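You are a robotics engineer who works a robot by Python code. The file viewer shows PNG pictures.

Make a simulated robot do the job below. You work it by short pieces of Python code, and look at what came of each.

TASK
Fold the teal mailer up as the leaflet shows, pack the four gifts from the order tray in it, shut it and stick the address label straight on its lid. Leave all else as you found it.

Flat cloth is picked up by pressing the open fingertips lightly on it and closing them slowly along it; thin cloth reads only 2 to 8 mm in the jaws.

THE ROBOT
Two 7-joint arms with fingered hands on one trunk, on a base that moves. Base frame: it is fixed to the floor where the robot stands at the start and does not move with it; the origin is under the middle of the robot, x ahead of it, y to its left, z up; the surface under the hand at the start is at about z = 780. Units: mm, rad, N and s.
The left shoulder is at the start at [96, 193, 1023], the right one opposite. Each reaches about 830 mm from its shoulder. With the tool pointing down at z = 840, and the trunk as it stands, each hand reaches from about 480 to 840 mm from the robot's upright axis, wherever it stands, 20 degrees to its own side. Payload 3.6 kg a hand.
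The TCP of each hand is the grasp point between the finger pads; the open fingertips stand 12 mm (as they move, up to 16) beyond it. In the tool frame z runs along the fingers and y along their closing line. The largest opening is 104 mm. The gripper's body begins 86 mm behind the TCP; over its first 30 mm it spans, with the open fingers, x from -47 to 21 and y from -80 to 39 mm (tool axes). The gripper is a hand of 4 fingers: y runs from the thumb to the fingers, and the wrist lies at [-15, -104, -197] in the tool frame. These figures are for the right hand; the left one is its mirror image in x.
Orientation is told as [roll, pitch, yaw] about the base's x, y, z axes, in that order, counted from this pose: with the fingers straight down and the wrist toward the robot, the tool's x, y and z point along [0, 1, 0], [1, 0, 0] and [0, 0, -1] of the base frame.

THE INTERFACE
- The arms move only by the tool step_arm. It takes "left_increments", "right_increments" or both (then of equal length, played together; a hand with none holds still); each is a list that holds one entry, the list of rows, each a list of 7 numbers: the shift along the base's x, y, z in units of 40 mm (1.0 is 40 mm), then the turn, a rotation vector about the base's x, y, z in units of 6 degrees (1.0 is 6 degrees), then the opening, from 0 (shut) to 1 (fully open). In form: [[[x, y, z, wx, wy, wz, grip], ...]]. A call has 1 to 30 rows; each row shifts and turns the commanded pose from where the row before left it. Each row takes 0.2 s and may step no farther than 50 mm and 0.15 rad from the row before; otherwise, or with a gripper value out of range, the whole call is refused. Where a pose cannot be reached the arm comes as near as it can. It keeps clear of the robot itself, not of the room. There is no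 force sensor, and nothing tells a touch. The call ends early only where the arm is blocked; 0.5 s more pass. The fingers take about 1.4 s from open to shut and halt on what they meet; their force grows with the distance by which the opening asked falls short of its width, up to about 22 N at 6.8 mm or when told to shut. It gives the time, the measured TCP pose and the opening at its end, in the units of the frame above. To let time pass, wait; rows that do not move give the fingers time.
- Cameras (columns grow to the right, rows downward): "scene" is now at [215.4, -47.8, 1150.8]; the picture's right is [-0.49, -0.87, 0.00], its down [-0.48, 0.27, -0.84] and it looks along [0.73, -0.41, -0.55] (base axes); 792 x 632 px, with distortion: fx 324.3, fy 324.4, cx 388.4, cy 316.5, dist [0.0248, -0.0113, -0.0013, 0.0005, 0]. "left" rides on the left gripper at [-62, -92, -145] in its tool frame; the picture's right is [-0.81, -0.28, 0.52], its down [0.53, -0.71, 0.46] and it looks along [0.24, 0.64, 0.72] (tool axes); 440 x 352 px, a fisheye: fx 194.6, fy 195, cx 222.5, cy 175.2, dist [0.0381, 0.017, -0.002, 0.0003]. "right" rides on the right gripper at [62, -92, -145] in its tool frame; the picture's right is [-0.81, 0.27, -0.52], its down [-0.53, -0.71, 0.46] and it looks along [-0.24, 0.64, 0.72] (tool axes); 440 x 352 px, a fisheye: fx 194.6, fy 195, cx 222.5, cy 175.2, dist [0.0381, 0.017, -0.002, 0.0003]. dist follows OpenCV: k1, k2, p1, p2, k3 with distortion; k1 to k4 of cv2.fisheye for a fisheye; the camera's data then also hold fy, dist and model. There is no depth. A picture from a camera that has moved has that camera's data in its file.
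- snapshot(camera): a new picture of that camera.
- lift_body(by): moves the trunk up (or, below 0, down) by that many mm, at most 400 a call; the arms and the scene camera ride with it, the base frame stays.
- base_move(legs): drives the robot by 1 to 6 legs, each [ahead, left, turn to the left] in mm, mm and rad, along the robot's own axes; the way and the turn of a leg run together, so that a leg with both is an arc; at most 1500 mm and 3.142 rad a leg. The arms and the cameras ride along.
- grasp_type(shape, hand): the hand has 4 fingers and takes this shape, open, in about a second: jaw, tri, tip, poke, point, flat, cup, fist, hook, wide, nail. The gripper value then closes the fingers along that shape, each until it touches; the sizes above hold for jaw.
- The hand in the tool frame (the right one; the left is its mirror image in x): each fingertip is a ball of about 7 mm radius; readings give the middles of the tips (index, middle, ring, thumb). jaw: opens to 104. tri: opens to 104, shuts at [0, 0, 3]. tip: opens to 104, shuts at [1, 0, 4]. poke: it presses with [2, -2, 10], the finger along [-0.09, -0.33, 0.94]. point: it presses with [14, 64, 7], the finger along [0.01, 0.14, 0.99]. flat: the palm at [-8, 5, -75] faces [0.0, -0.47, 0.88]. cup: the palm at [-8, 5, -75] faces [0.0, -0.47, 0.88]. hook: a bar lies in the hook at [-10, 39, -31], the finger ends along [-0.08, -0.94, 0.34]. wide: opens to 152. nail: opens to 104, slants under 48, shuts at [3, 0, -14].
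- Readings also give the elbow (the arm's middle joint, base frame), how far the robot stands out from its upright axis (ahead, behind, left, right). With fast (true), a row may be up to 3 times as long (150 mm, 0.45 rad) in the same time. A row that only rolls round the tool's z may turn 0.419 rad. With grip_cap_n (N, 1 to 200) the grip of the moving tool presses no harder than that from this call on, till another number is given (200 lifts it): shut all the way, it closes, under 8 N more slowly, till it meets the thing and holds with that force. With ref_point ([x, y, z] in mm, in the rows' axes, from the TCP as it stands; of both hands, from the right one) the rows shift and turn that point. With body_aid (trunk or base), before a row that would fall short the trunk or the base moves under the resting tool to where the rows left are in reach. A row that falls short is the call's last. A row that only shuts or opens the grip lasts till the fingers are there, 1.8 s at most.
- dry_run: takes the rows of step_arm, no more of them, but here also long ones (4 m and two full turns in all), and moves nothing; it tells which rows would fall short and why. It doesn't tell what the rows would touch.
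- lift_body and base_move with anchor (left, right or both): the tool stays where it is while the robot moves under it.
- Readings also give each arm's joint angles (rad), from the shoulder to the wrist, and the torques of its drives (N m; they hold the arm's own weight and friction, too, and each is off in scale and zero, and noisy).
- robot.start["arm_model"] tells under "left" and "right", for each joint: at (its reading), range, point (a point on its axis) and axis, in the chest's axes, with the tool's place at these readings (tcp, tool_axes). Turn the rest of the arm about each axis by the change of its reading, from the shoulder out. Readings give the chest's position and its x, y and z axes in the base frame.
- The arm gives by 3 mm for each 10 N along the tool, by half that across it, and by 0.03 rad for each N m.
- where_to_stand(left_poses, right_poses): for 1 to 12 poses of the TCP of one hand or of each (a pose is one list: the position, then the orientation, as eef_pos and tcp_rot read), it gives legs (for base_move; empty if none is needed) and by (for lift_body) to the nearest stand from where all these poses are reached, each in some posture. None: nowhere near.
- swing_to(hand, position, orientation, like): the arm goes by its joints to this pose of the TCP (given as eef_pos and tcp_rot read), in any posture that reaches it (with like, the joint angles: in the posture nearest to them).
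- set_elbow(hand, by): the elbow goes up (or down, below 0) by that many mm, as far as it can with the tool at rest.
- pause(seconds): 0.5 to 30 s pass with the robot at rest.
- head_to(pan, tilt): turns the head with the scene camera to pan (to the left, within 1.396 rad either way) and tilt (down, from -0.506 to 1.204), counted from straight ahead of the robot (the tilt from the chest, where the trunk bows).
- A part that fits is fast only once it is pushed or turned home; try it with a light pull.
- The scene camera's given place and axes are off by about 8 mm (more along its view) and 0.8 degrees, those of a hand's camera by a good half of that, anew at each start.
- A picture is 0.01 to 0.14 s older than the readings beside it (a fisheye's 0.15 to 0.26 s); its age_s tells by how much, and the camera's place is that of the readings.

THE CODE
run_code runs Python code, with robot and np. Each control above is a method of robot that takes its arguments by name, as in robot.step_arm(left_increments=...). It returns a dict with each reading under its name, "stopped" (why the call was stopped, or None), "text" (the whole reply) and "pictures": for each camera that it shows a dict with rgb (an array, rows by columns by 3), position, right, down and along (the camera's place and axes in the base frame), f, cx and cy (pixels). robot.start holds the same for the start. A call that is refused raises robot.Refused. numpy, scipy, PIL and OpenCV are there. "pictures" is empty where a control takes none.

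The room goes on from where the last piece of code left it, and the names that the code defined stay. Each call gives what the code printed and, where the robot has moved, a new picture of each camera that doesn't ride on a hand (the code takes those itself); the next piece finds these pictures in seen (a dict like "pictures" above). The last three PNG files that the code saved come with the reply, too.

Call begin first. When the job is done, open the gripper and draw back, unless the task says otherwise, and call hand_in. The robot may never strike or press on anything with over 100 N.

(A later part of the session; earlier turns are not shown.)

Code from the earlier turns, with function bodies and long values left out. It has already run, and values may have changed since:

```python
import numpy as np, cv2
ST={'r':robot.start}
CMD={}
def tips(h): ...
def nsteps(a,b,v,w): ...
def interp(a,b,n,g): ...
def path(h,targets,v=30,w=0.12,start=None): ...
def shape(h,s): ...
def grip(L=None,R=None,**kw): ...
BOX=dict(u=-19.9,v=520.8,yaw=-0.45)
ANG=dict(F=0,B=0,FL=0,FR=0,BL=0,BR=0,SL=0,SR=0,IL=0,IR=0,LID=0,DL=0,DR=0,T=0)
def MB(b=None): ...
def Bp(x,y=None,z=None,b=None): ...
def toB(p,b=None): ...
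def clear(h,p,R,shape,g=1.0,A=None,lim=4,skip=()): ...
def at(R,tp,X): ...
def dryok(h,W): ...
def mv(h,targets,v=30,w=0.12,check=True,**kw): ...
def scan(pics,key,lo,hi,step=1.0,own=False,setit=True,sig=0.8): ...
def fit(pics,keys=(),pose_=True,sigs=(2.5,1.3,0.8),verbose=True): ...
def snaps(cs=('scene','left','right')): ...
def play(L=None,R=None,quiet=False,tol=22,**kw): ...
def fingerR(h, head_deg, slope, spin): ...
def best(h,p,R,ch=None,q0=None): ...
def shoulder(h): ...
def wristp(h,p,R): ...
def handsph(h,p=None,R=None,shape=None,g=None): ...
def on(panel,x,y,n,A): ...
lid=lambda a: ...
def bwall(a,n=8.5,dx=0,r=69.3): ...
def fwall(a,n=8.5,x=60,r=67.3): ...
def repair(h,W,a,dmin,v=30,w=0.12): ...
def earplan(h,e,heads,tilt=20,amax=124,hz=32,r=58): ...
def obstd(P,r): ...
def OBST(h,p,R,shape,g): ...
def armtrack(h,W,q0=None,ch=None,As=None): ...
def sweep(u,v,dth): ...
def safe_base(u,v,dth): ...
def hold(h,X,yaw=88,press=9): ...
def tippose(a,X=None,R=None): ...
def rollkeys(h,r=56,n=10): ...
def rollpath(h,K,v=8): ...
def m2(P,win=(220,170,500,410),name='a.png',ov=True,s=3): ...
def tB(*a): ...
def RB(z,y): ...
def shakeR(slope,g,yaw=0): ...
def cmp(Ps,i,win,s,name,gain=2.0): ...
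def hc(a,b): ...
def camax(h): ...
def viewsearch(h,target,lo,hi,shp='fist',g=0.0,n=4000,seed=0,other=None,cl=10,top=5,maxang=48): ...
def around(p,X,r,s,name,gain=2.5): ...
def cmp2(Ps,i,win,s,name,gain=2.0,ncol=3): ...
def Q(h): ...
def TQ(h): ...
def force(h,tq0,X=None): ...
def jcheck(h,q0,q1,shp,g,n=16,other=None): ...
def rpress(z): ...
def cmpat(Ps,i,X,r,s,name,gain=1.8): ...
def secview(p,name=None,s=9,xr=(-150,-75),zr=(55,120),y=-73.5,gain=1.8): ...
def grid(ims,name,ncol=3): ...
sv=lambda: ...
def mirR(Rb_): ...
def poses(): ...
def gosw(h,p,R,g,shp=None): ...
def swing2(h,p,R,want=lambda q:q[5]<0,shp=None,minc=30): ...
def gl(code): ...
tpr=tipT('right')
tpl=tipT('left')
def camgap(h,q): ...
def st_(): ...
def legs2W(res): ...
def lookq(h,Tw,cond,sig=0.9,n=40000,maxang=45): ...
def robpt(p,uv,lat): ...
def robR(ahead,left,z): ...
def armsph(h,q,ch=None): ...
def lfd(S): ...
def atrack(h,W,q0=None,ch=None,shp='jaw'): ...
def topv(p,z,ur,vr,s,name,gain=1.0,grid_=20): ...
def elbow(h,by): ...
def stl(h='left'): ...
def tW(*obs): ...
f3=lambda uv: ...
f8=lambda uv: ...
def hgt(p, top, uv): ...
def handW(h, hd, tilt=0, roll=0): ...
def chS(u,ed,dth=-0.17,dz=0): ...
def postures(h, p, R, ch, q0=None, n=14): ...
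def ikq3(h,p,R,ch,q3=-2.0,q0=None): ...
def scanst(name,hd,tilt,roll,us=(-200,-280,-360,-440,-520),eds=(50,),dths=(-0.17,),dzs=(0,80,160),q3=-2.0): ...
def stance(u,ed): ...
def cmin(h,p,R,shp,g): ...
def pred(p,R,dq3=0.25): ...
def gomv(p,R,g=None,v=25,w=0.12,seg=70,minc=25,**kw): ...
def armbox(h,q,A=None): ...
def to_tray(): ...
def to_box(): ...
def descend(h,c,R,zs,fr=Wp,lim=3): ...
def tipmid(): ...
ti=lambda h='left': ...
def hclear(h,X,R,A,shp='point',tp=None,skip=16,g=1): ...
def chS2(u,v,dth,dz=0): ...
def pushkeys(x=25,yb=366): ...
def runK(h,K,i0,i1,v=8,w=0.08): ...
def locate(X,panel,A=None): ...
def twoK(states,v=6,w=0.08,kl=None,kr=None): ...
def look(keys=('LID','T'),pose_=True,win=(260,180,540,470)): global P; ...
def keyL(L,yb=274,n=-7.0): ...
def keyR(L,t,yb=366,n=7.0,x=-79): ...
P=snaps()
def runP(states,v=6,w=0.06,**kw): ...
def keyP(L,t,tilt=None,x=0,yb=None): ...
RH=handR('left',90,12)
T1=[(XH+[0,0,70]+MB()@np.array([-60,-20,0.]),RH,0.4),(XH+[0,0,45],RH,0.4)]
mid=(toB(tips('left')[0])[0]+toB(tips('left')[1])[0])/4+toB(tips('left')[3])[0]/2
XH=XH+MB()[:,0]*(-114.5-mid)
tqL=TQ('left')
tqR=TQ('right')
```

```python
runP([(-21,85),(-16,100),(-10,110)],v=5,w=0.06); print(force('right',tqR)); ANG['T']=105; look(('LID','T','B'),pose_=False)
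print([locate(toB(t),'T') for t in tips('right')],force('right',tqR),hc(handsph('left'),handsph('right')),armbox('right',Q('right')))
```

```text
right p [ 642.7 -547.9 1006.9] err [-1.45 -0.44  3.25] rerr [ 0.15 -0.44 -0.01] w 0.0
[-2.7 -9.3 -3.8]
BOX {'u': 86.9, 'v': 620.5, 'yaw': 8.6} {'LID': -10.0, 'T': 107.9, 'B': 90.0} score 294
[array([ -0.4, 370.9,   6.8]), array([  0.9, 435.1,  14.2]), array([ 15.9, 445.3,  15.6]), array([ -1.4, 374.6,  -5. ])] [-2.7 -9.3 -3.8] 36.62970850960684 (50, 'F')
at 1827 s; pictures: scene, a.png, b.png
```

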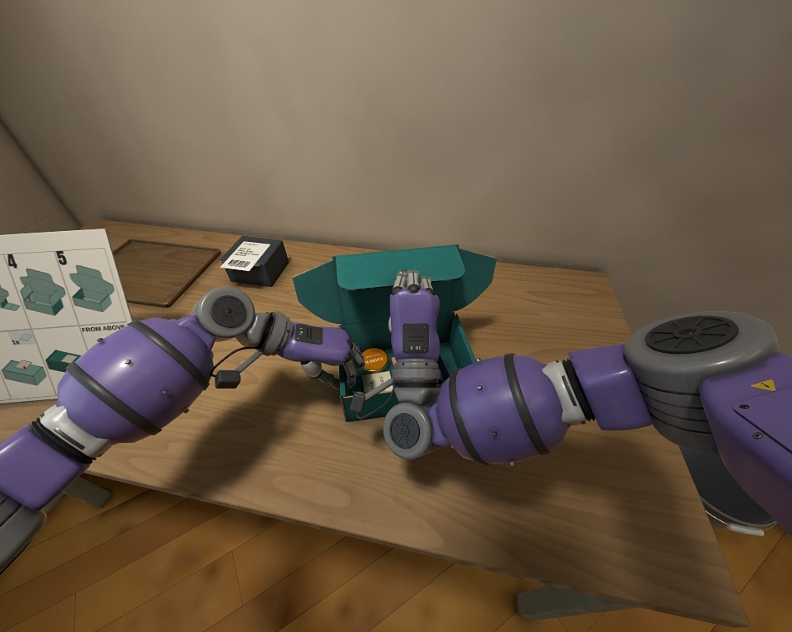

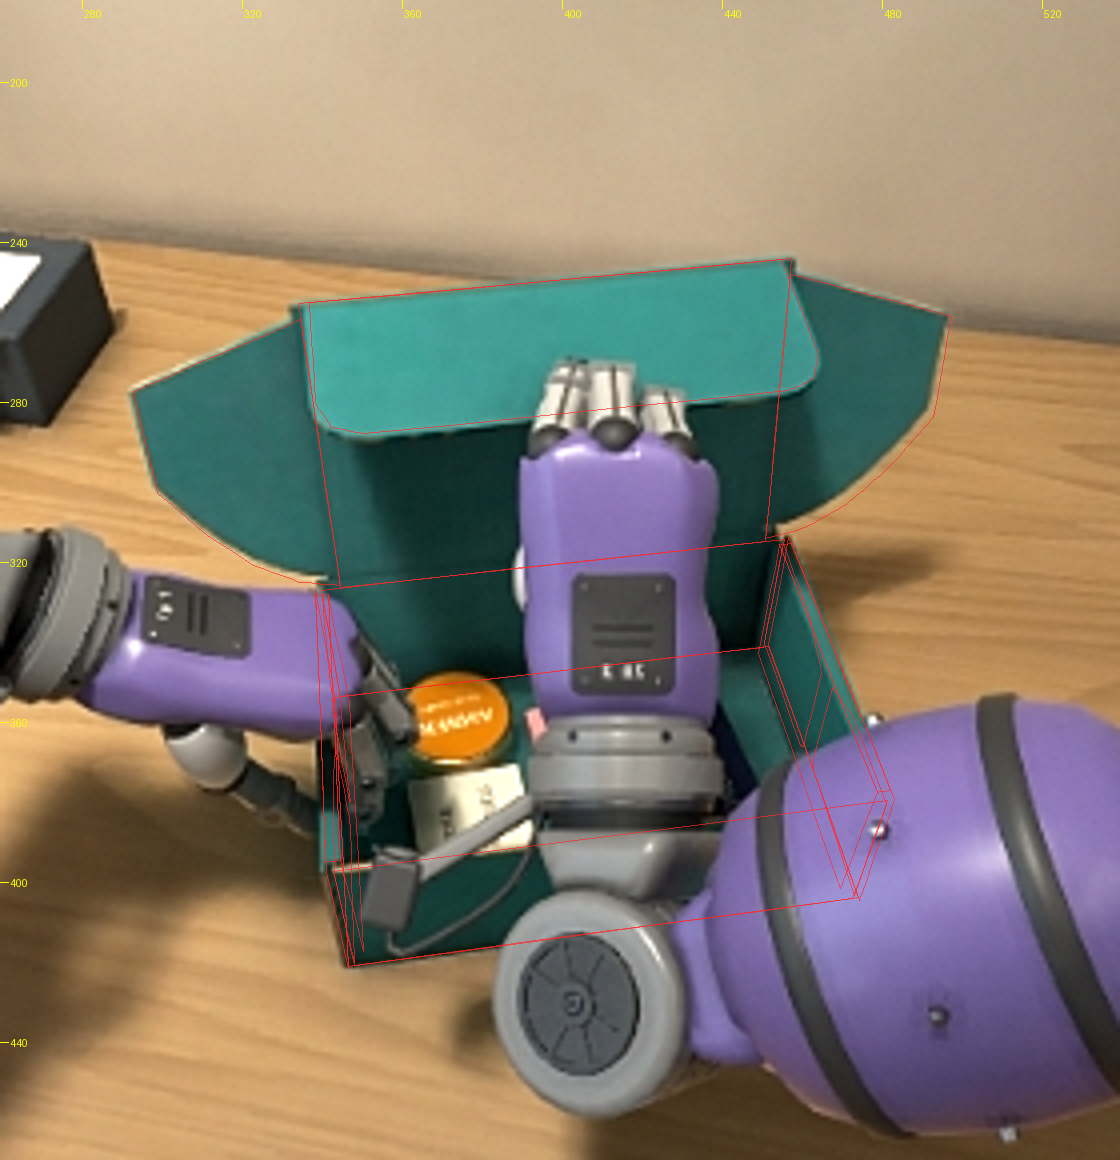

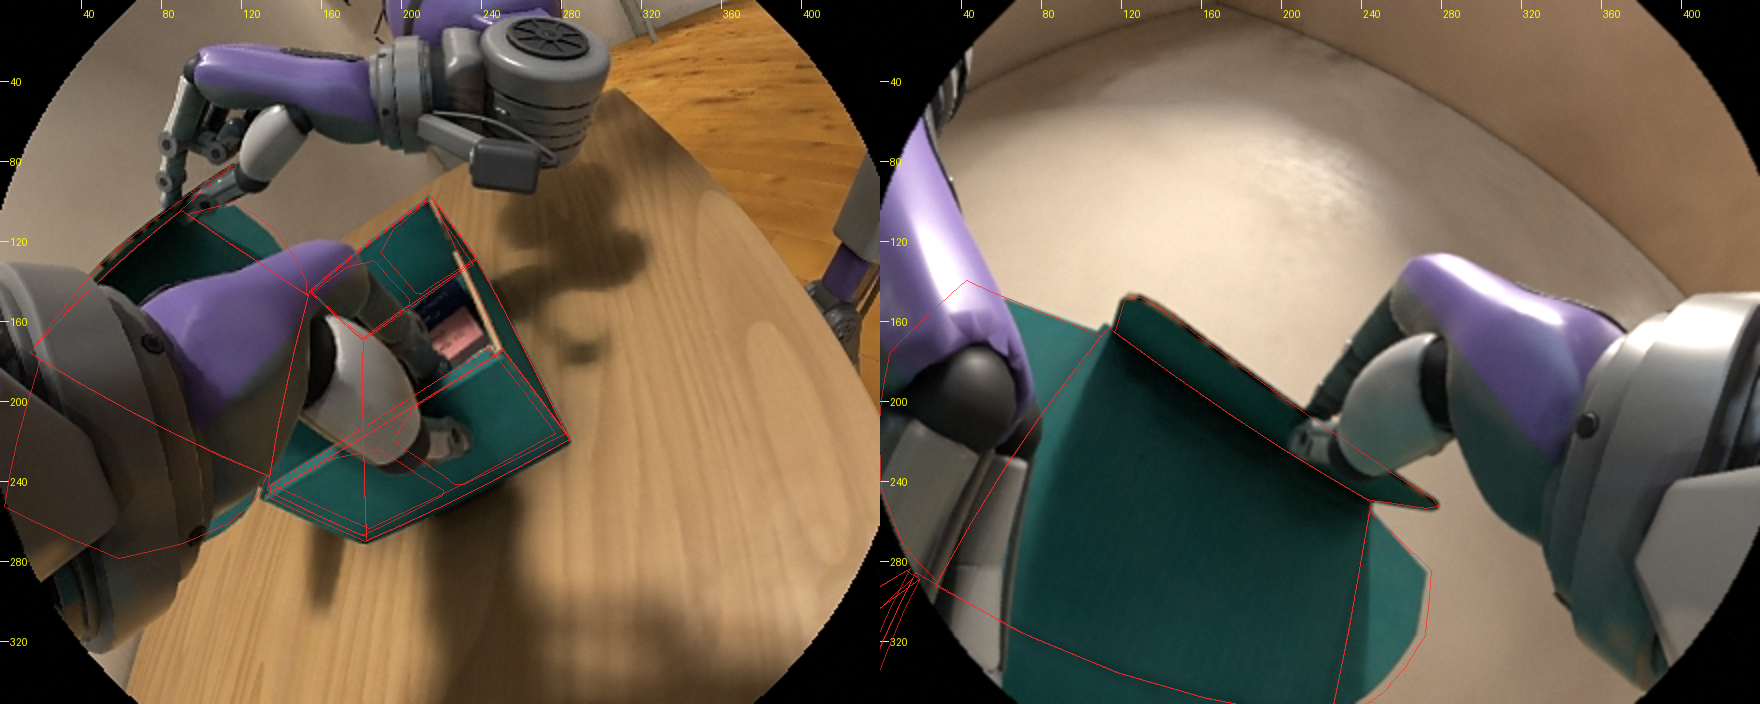

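```python
runP([(-4,95),(8,84),(-3,80)],v=6,w=0.07)
grip(R=0.35)
pr,Rr=CMD['right']; mv('right',[(pr-Rr[:,2]*45,Rr,0.35),(pr-Rr[:,2]*90+[0,0,40]+MB()[:,0]*60,Rr,0.35)],v=15,quiet=True)
ANG.update(LID=-8,T=78); look(('LID','T','B'),pose_=False); scan(P,'T',55,100); scan(P,'B',80,95); fit(P,('LID','T','DL','DR'),pose_=True); m2(P,win=(260,180,540,470),s=4)
```

```text
right p [ 625.9 -547.8 1030.8] err [-1.31 -1.3  -0.09] rerr [-0.16 -0.19  0.03] w 0.0
right p [ 625.9 -547.5 1030.5] err [-1.31 -1.   -0.39] rerr [-0.16 -0.19  0.03] w 38.6
BOX {'u': 86.9, 'v': 620.5, 'yaw': 8.6} {'LID': -3.0, 'T': 73.7, 'B': 90.0} score 357
BOX {'u': 85.1, 'v': 620.6, 'yaw': 8.9} {'LID': -2.4, 'T': 73.0, 'DL': -1.7, 'DR': -0.1} score 395
at 1835 s; pictures: scene, a.png, b.png
```

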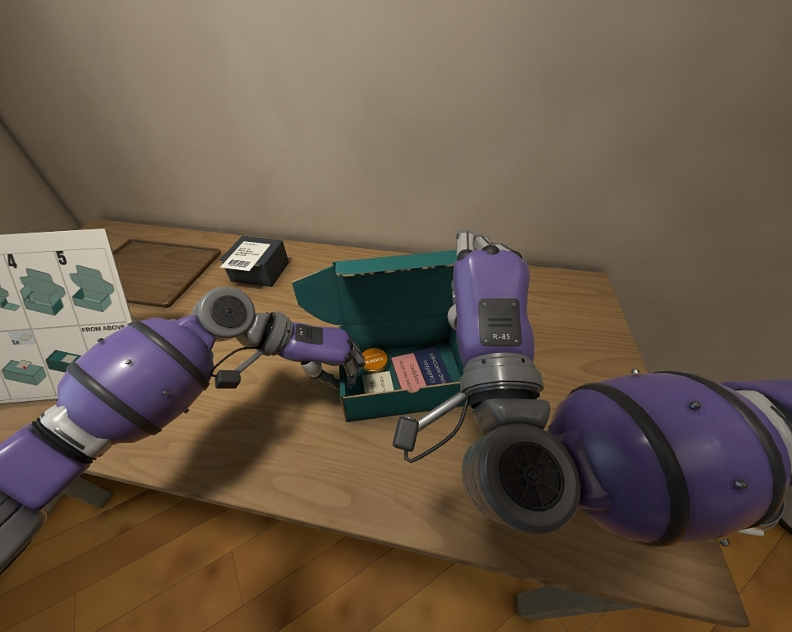

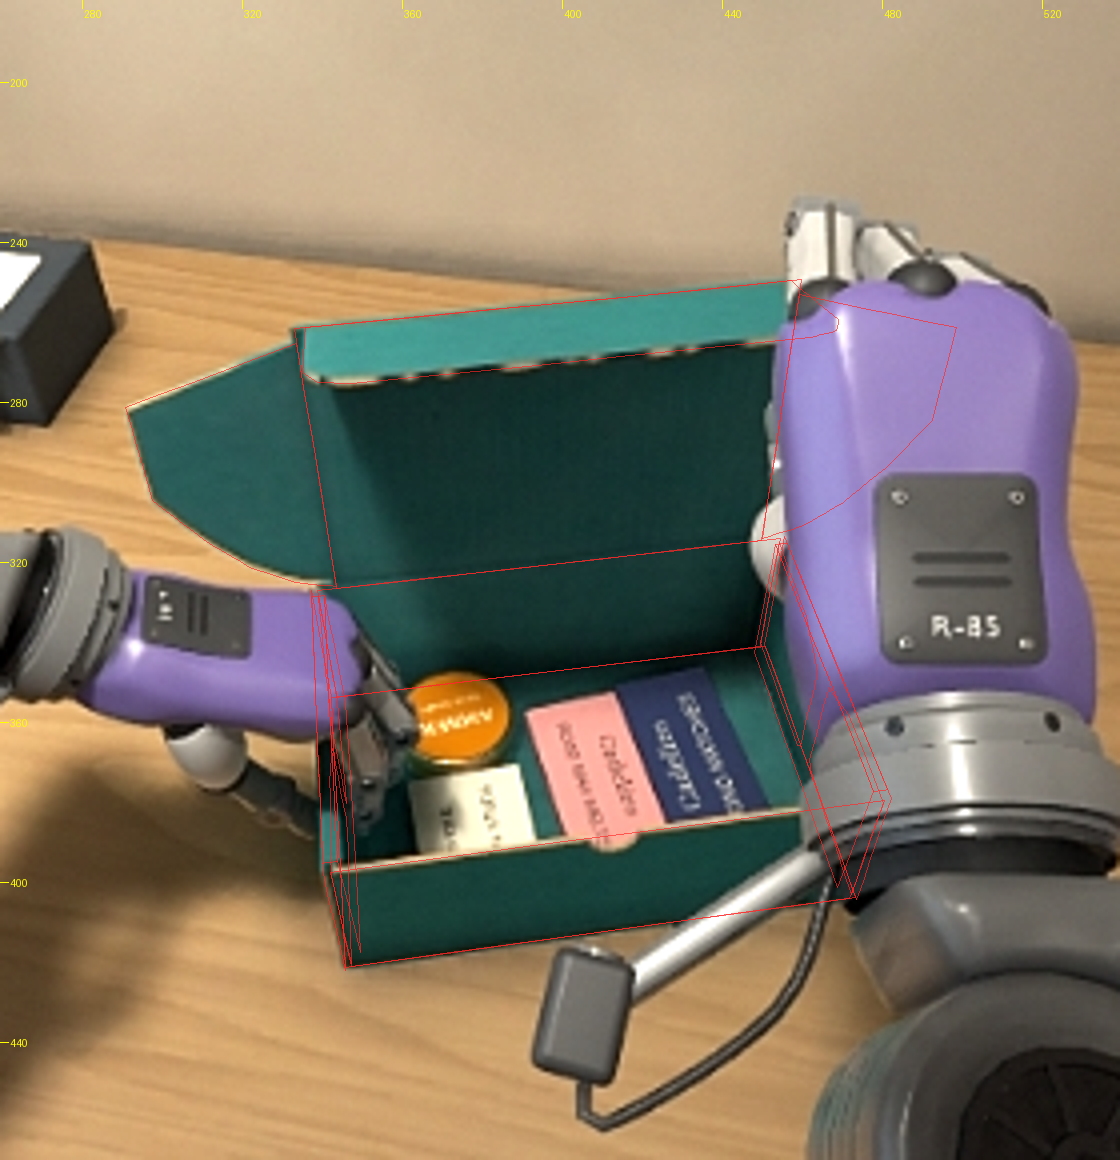

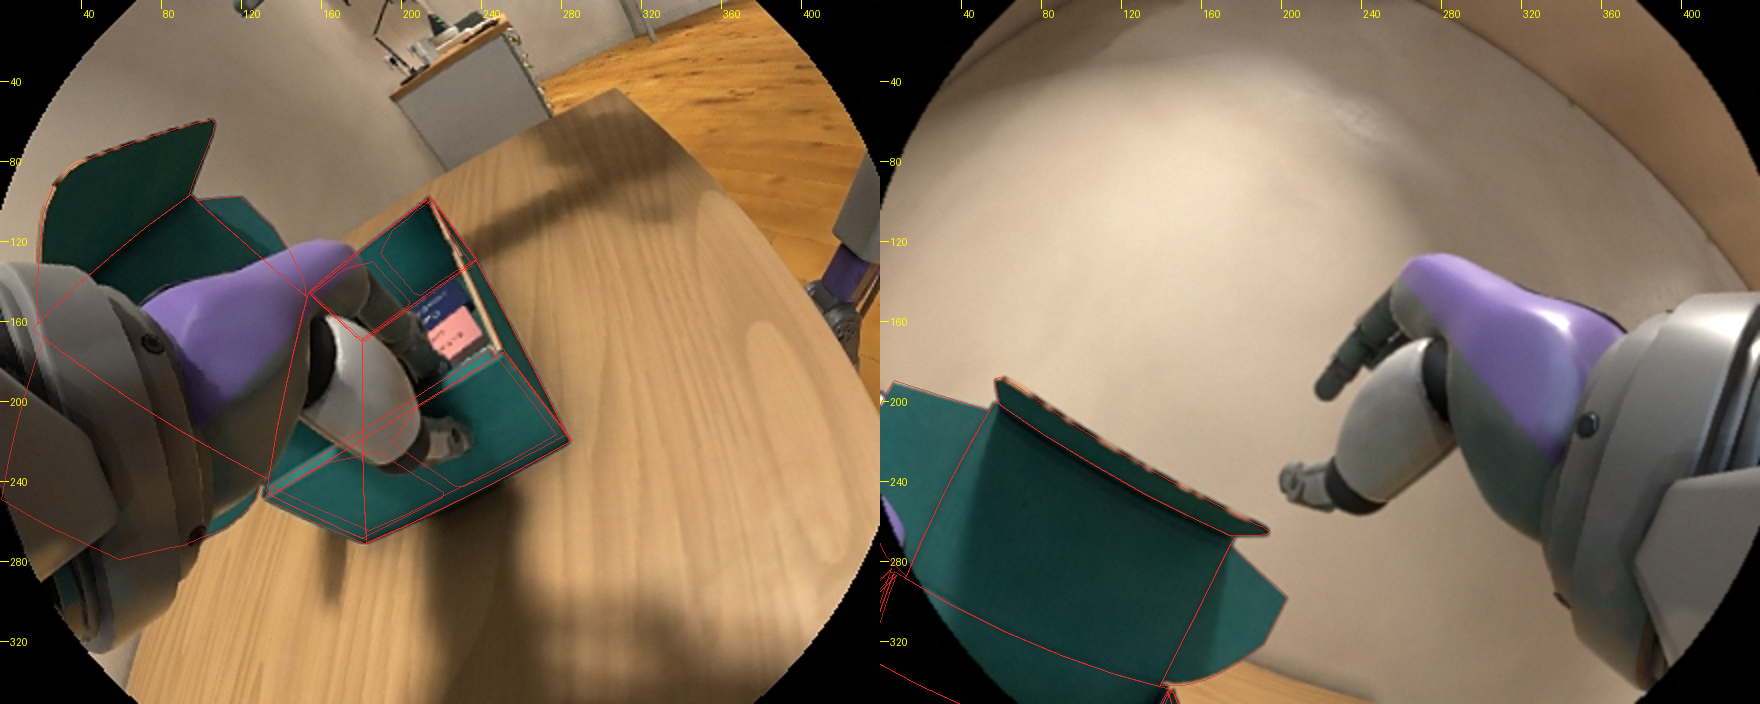

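```python
BOX.update(u=86.5,v=620.5,yaw=8.7); ANG.update(LID=-2.5,T=73,DL=0,DR=0,B=89)
def keyD(side,a,L=-2.5,d=64,yb=246,n=8.5):
    k='DR' if side=='right' else 'DL'; s=1 if side=='right' else -1
    A=dict(ANG,LID=L); A[k]=a; return on(k,s*(106+d),yb,n,A)
oth=handsph('left')
for hd,sl,sp in [(75,20,80),(80,30,60),(85,35,80),(70,10,80),(90,45,90)]:
    R=fingerR('right',hd,sl,sp); row=[]
    for a in (0,30,60,90,116):
        X,A=keyD('right',a); p=at(R,tpr,X); b=best('right',p,R)
        row.append((hclear('right',X,R,A)[0],b[0][0],b[1],camgap('right',b[0][1]),round(np.linalg.norm(wristp('right',p,R)-shoulder('right')))))
    print(hd,sl,sp,[tuple(float(x) for x in r) for r in row])
```

```text
75 20 80 [(0.0, 0.0, 0.78, 58.0, 535.0), (6.9, 0.0, 0.75, 62.0, 507.0), (12.8, 0.0, 0.75, 67.0, 478.0), (15.8, 0.0, 0.8, 72.0, 454.0), (15.0, 0.0, 0.84, 76.0, 445.0)]
80 30 60 [(0.3, 0.0, 0.72, 22.0, 579.0), (6.8, 0.0, 0.71, 31.0, 551.0), (12.0, 0.0, 0.7, 40.0, 521.0), (14.2, 0.0, 0.71, 47.0, 497.0), (12.9, 0.0, 0.76, 52.0, 487.0)]
85 35 80 [(1.5, 0.0, 0.9, 52.0, 546.0), (7.7, 0.0, 0.87, 58.0, 517.0), (12.4, 0.0, 0.87, 64.0, 486.0), (13.8, 0.0, 0.92, 70.0, 461.0), (12.0, 0.0, 0.87, 74.0, 451.0)]
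70 10 80 [(-0.7, 0.0, 0.71, 57.0, 536.0), (6.3, 0.0, 0.69, 60.0, 509.0), (12.5, 0.0, 0.69, 65.0, 481.0), (16.3, 0.0, 0.73, 69.0, 460.0), (16.1, 0.0, 0.79, 72.0, 452.0)]
90 45 90 [(2.1, 0.0, 0.94, 66.0, 529.0), (7.7, 0.0, 0.99, 69.0, 498.0), (11.4, 0.0, 0.94, 75.0, 466.0), (12.1, 0.0, 0.82, 80.0, 442.0), (10.0, 0.0, 0.78, 84.0, 433.0)]
at 1835 s; pictures: none, as the robot has not moved
```

```python
RD=fingerR('right',88,35,85)
pr,Rr=CMD['right']; mv('right',[(pr+MB()@np.array([120,-20,0.]),Rr,0.35)],v=25,quiet=True)
shape('right','point')
X0,A=keyD('right',0,n=22)
T2=[(at(RD,tpr,Bp((250,20,200))),RD,1),(at(RD,tpr,X0+MB()@np.array([45,0,10.])),RD,1),(at(RD,tpr,X0),RD,1)]
W=path('right',T2,22,0.12); t=dryok('right',W); print(t[:200],[cmin('right',w[0],w[1],'point',1)[0] for w in W],armtrack('right',W))
assert 'every row' in t and min(cmin('right',w[0],w[1],'point',1)[0] for w in W)>6
mv('right',T2,v=22); print(Q('right'),ti('right'),toB(X0))
robot.pause(seconds=0.5); P=snaps(); m2(P,win=(260,180,560,470),s=4)
```

```text
every row is in reach [30, 30, 30, 30, 30, 30, 30, 30, 30, 30, 30, 30, 30, 30, 30, 30, 30, 30, 30, 22, 16, 6] {'err': 0.0, 'margin': 0.03, 'q6': 1.32, 'forearm': (175, 21, 'DR'), 'leaflet': 695, 'q': array([ 1.72,  0.81, -1.82,  0.95, -0.16,  0.84,  2.56])}
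Traceback (most recent call last):
  File "code310", line 7, in <module>
    assert 'every row' in t and min(cmin('right',w[0],w[1],'point',1)[0] for w in W)>6
           ^^^^^^^^^^^^^^^^^^^^^^^^^^^^^^^^^^^^^^^^^^^^^^^^^^^^^^^^^^^^^^^^^^^^^^^^^^^
AssertionError
at 1838 s; pictures: scene
```

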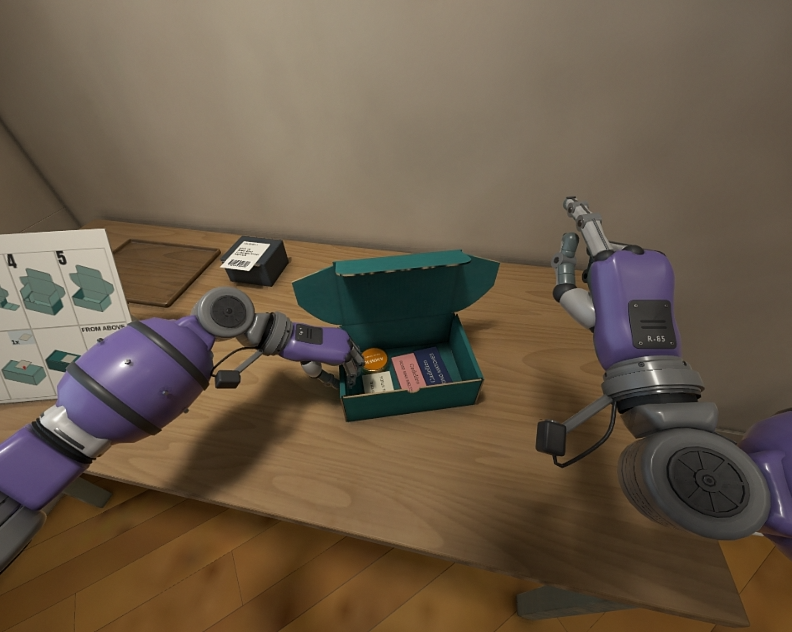

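```python
swing2('right',at(RD,tpr,Bp((250,30,190))),RD)
X0,A=keyD('right',0,n=20)
print(clear('right',at(RD,tpr,X0),RD,'point',1,lim=20))
T2=[(at(RD,tpr,X0+MB()@np.array([45,0,5.])),RD,1),(at(RD,tpr,X0),RD,1)]
mv('right',T2,v=18); print(Q('right'),ti('right'),toB(X0))
robot.pause(seconds=0.5); P=snaps(); m2(P,win=(260,180,560,470),s=4)
```

```text
[ 0.98  0.83 -0.29  1.12  1.89 -1.32 -0.17] 0.69 (40, 240, 73) 586
right p [ 558.1 -808.6  958.6] err [-0.25 -0.61 -0.27] rerr [-0.14 -0.13 -0.12] w 96.2
[ 0.97  0.81 -0.24  1.12  1.85 -1.33 -0.16] [483.09 294.37 274.7 ]
{'DR': ('thumb_tip', 7.0)}
right p [ 636.9 -731.3  938.5] err [0.46 1.32 0.72] rerr [-0.09 -0.07 -0.01] w 96.2
[ 1.14  0.58 -0.36  0.97  1.69 -1.23 -0.14] [169.  103.7 169.1] [170.   103.34 168.91]
at 1845 s; pictures: scene, a.png, b.png
```

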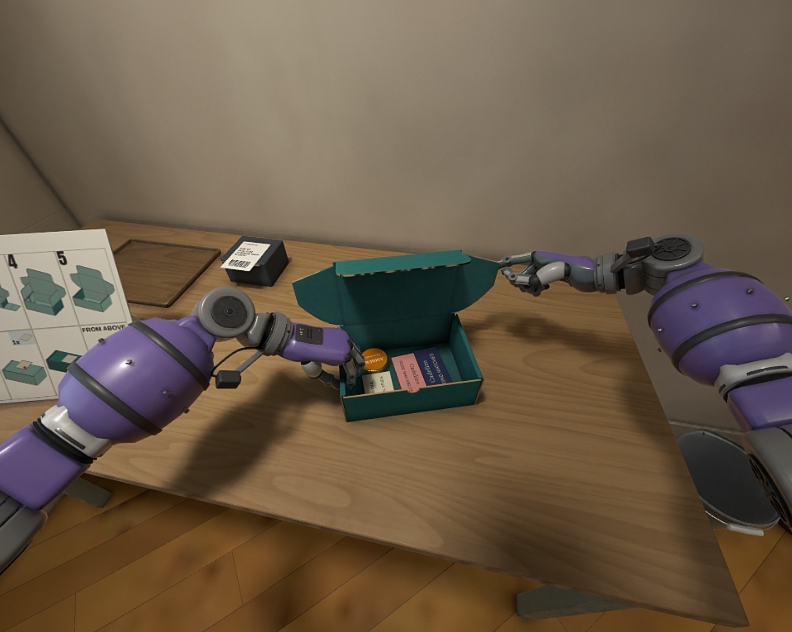

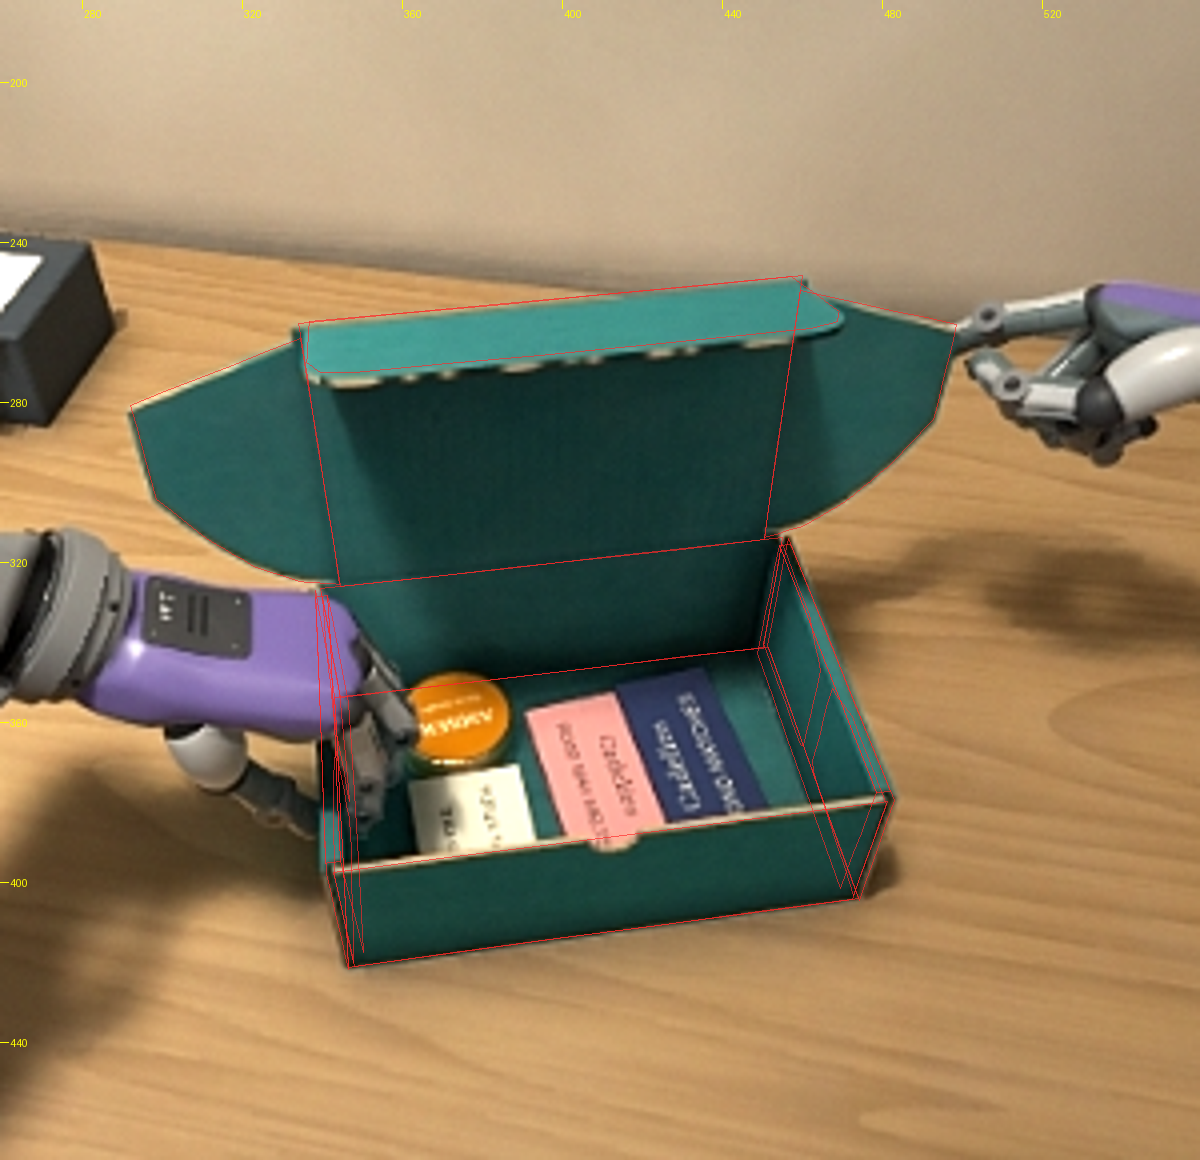

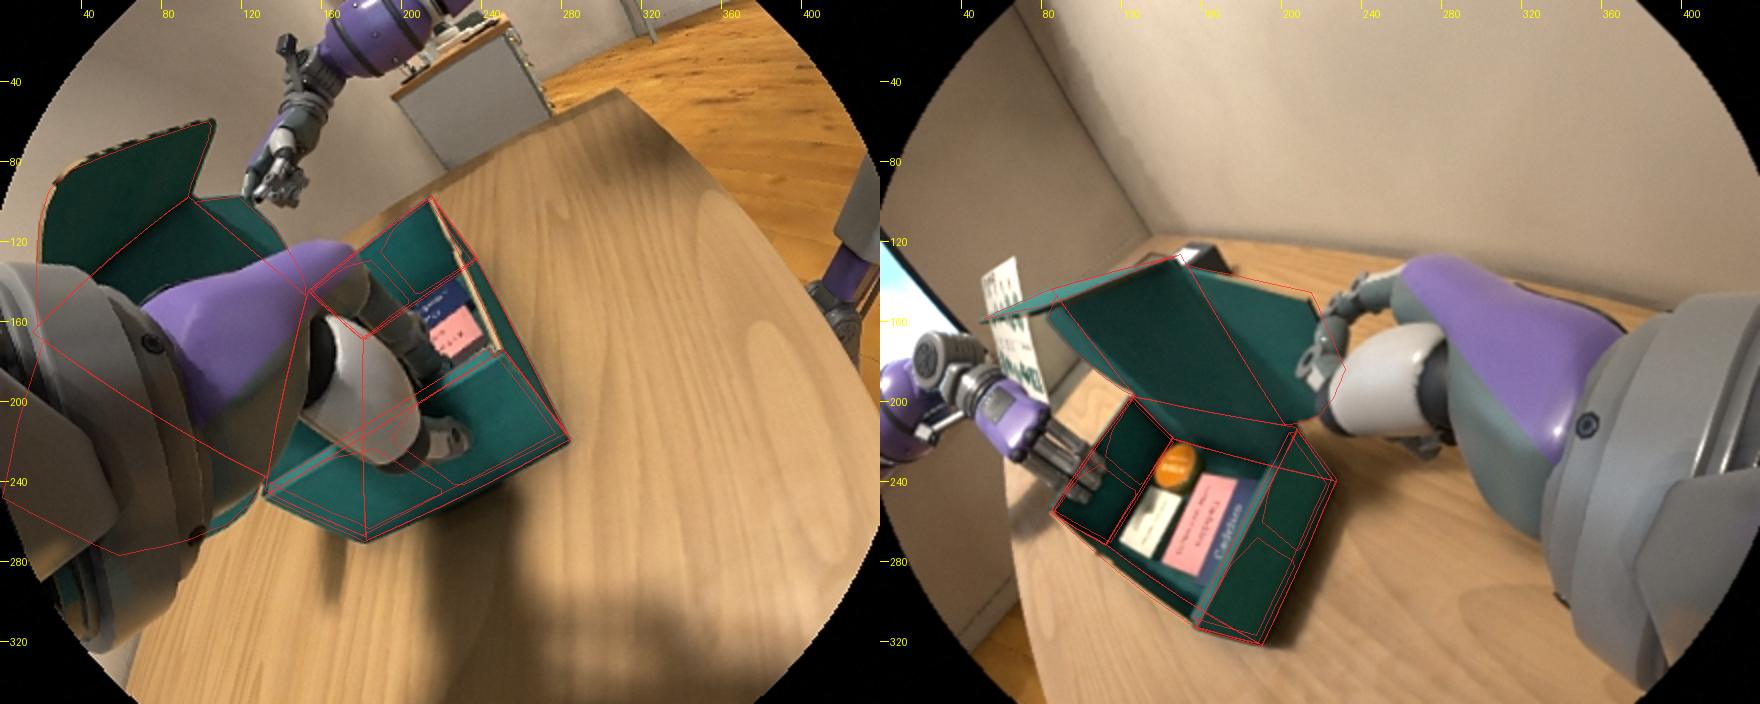

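```python
def runD(side,angs,R,v=7,**kw):
    tp_=tpl if side=='left' else tpr; p,Rc=CMD[side]; a=(p+Rc@tp_,Rc); W=[]
    for al in angs:
        b=(keyD(side,al,**kw)[0],R); n=nsteps(a,b,v,0.08); W+=[(at(Rk,tp_,X),Rk,1) for X,Rk,_ in interp(a,b,n,1)]; a=b
    t=dryok(side,W); assert 'every row' in t,t
    play(**{('L' if side=='left' else 'R'):W})
runD('right',[0,15,30,45,60],RD,d=62,yb=242); ANG.update(DR=45,LID=8)
robot.pause(seconds=0.5); P=snaps(); scan(P,'LID',-10,30); scan(P,'DR',10,80); fit(P,('LID','DR','T'),pose_=False); m2(P,win=(260,180,560,470),s=4); print(locate(ti('right'),'LID'))
```

```text
right p [ 569.  -703.7  937.8] err [ 0.42 -0.92 -0.22] rerr [-0.09  0.04 -0.3 ] w 96.2
BOX {'u': 86.5, 'v': 620.5, 'yaw': 8.7} {'LID': 16.9, 'DR': 41.9, 'T': 69.2} score 326
[145.9 252.7 -19.3]
at 1848 s; pictures: scene, a.png, b.png
```

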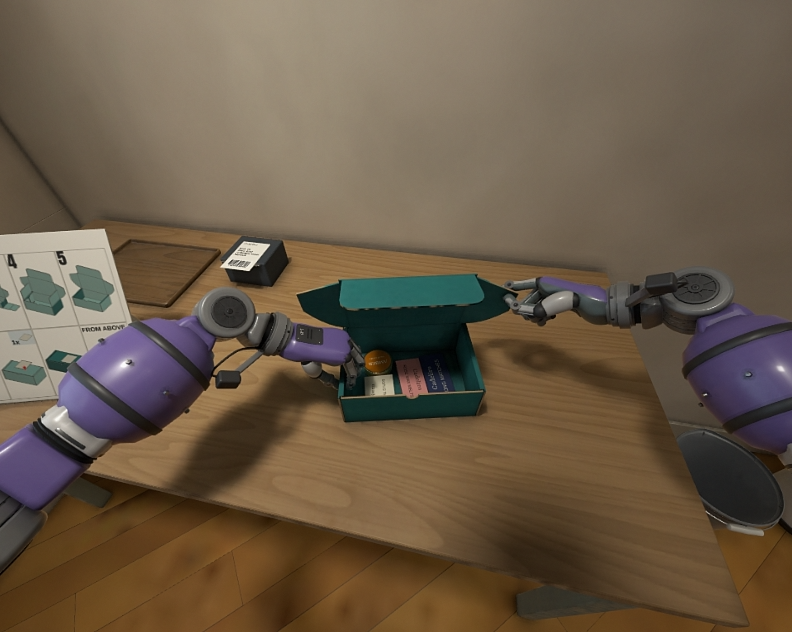

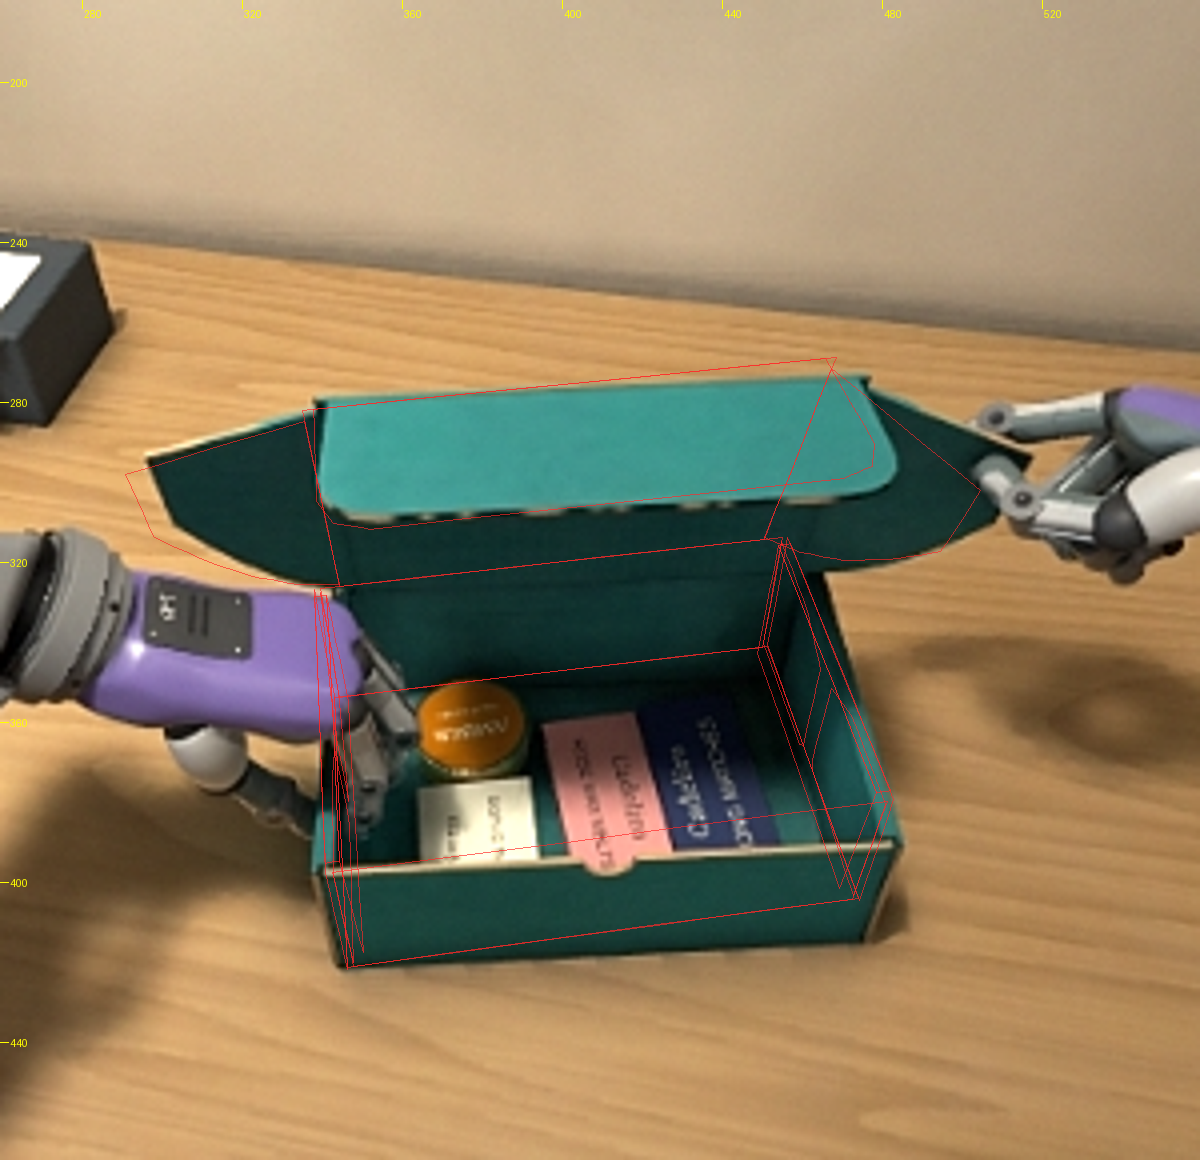

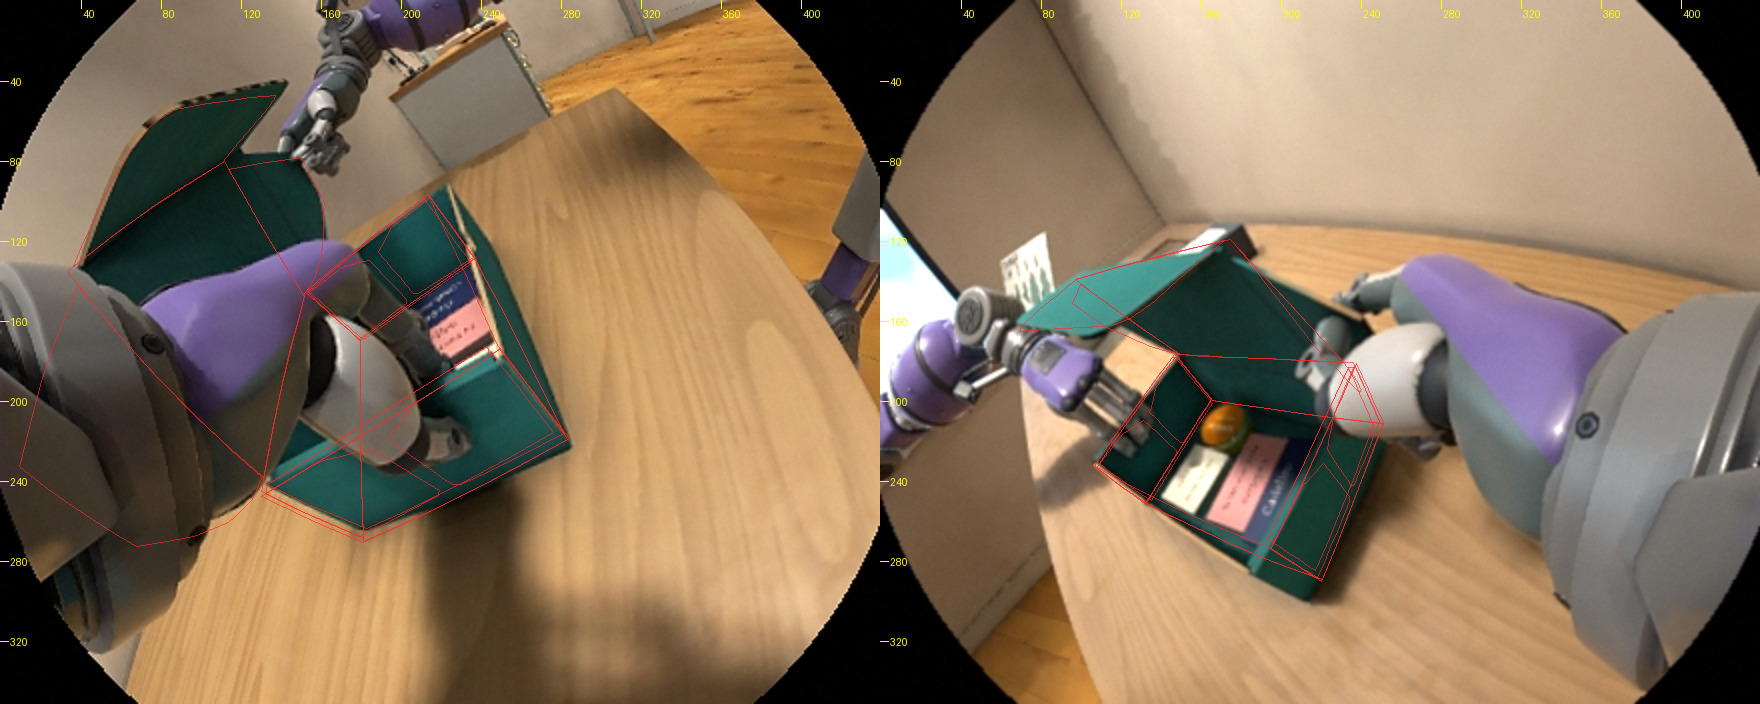

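```python
BOX.update(u=90,v=611,yaw=3.5); ANG.update(LID=10,DR=12,T=73)
fit(P,('LID','DR','T'),pose_=True); print(locate(ti('right'),'LID'), [locate(toB(t),'DR') for t in tips('right')])
pr,Rr=CMD['right']; M=MB()
mv('right',[(pr+M@np.array([15,18,0.]),Rr,1),(pr+M@np.array([45,35,3.]),Rr,1),(pr+M@np.array([100,35,10.]),Rr,1)],v=7,quiet=True)
pl,Rl=CMD['left']; mv('left',[(pl+[0,0,4],Rl,0)],v=3,check=False,quiet=True); grip(L=0.35)
mv('left',[(pl+[0,0,70],Rl,0.35)],v=15,quiet=True)
ANG.update(LID=0,DR=2); look(('LID','DR','DL','T'),win=(260,180,560,470))
```

```text
BOX {'u': 90.8, 'v': 611.0, 'yaw': 3.7} {'LID': 15.0, 'DR': 15.7, 'T': 69.1} score 593
[138.7 246.6  -0.6] [array([137.6, 246.7,   8.2]), array([222.7, 274. , -19.9]), array([235.6, 265.7, -19.5]), array([168.3, 272.7,  -6.1])]
left p [ 578.6 -427.5  849.8] err [-0.48 -0.31  1.8 ] rerr [ 0.19 -0.12 -0.07] w 35.8
BOX {'u': 89.0, 'v': 611.8, 'yaw': 4.5} {'LID': 6.2, 'DR': 5.7, 'DL': -0.1, 'T': 68.3} score 643
at 1857 s; pictures: scene, a.png, b.png
```

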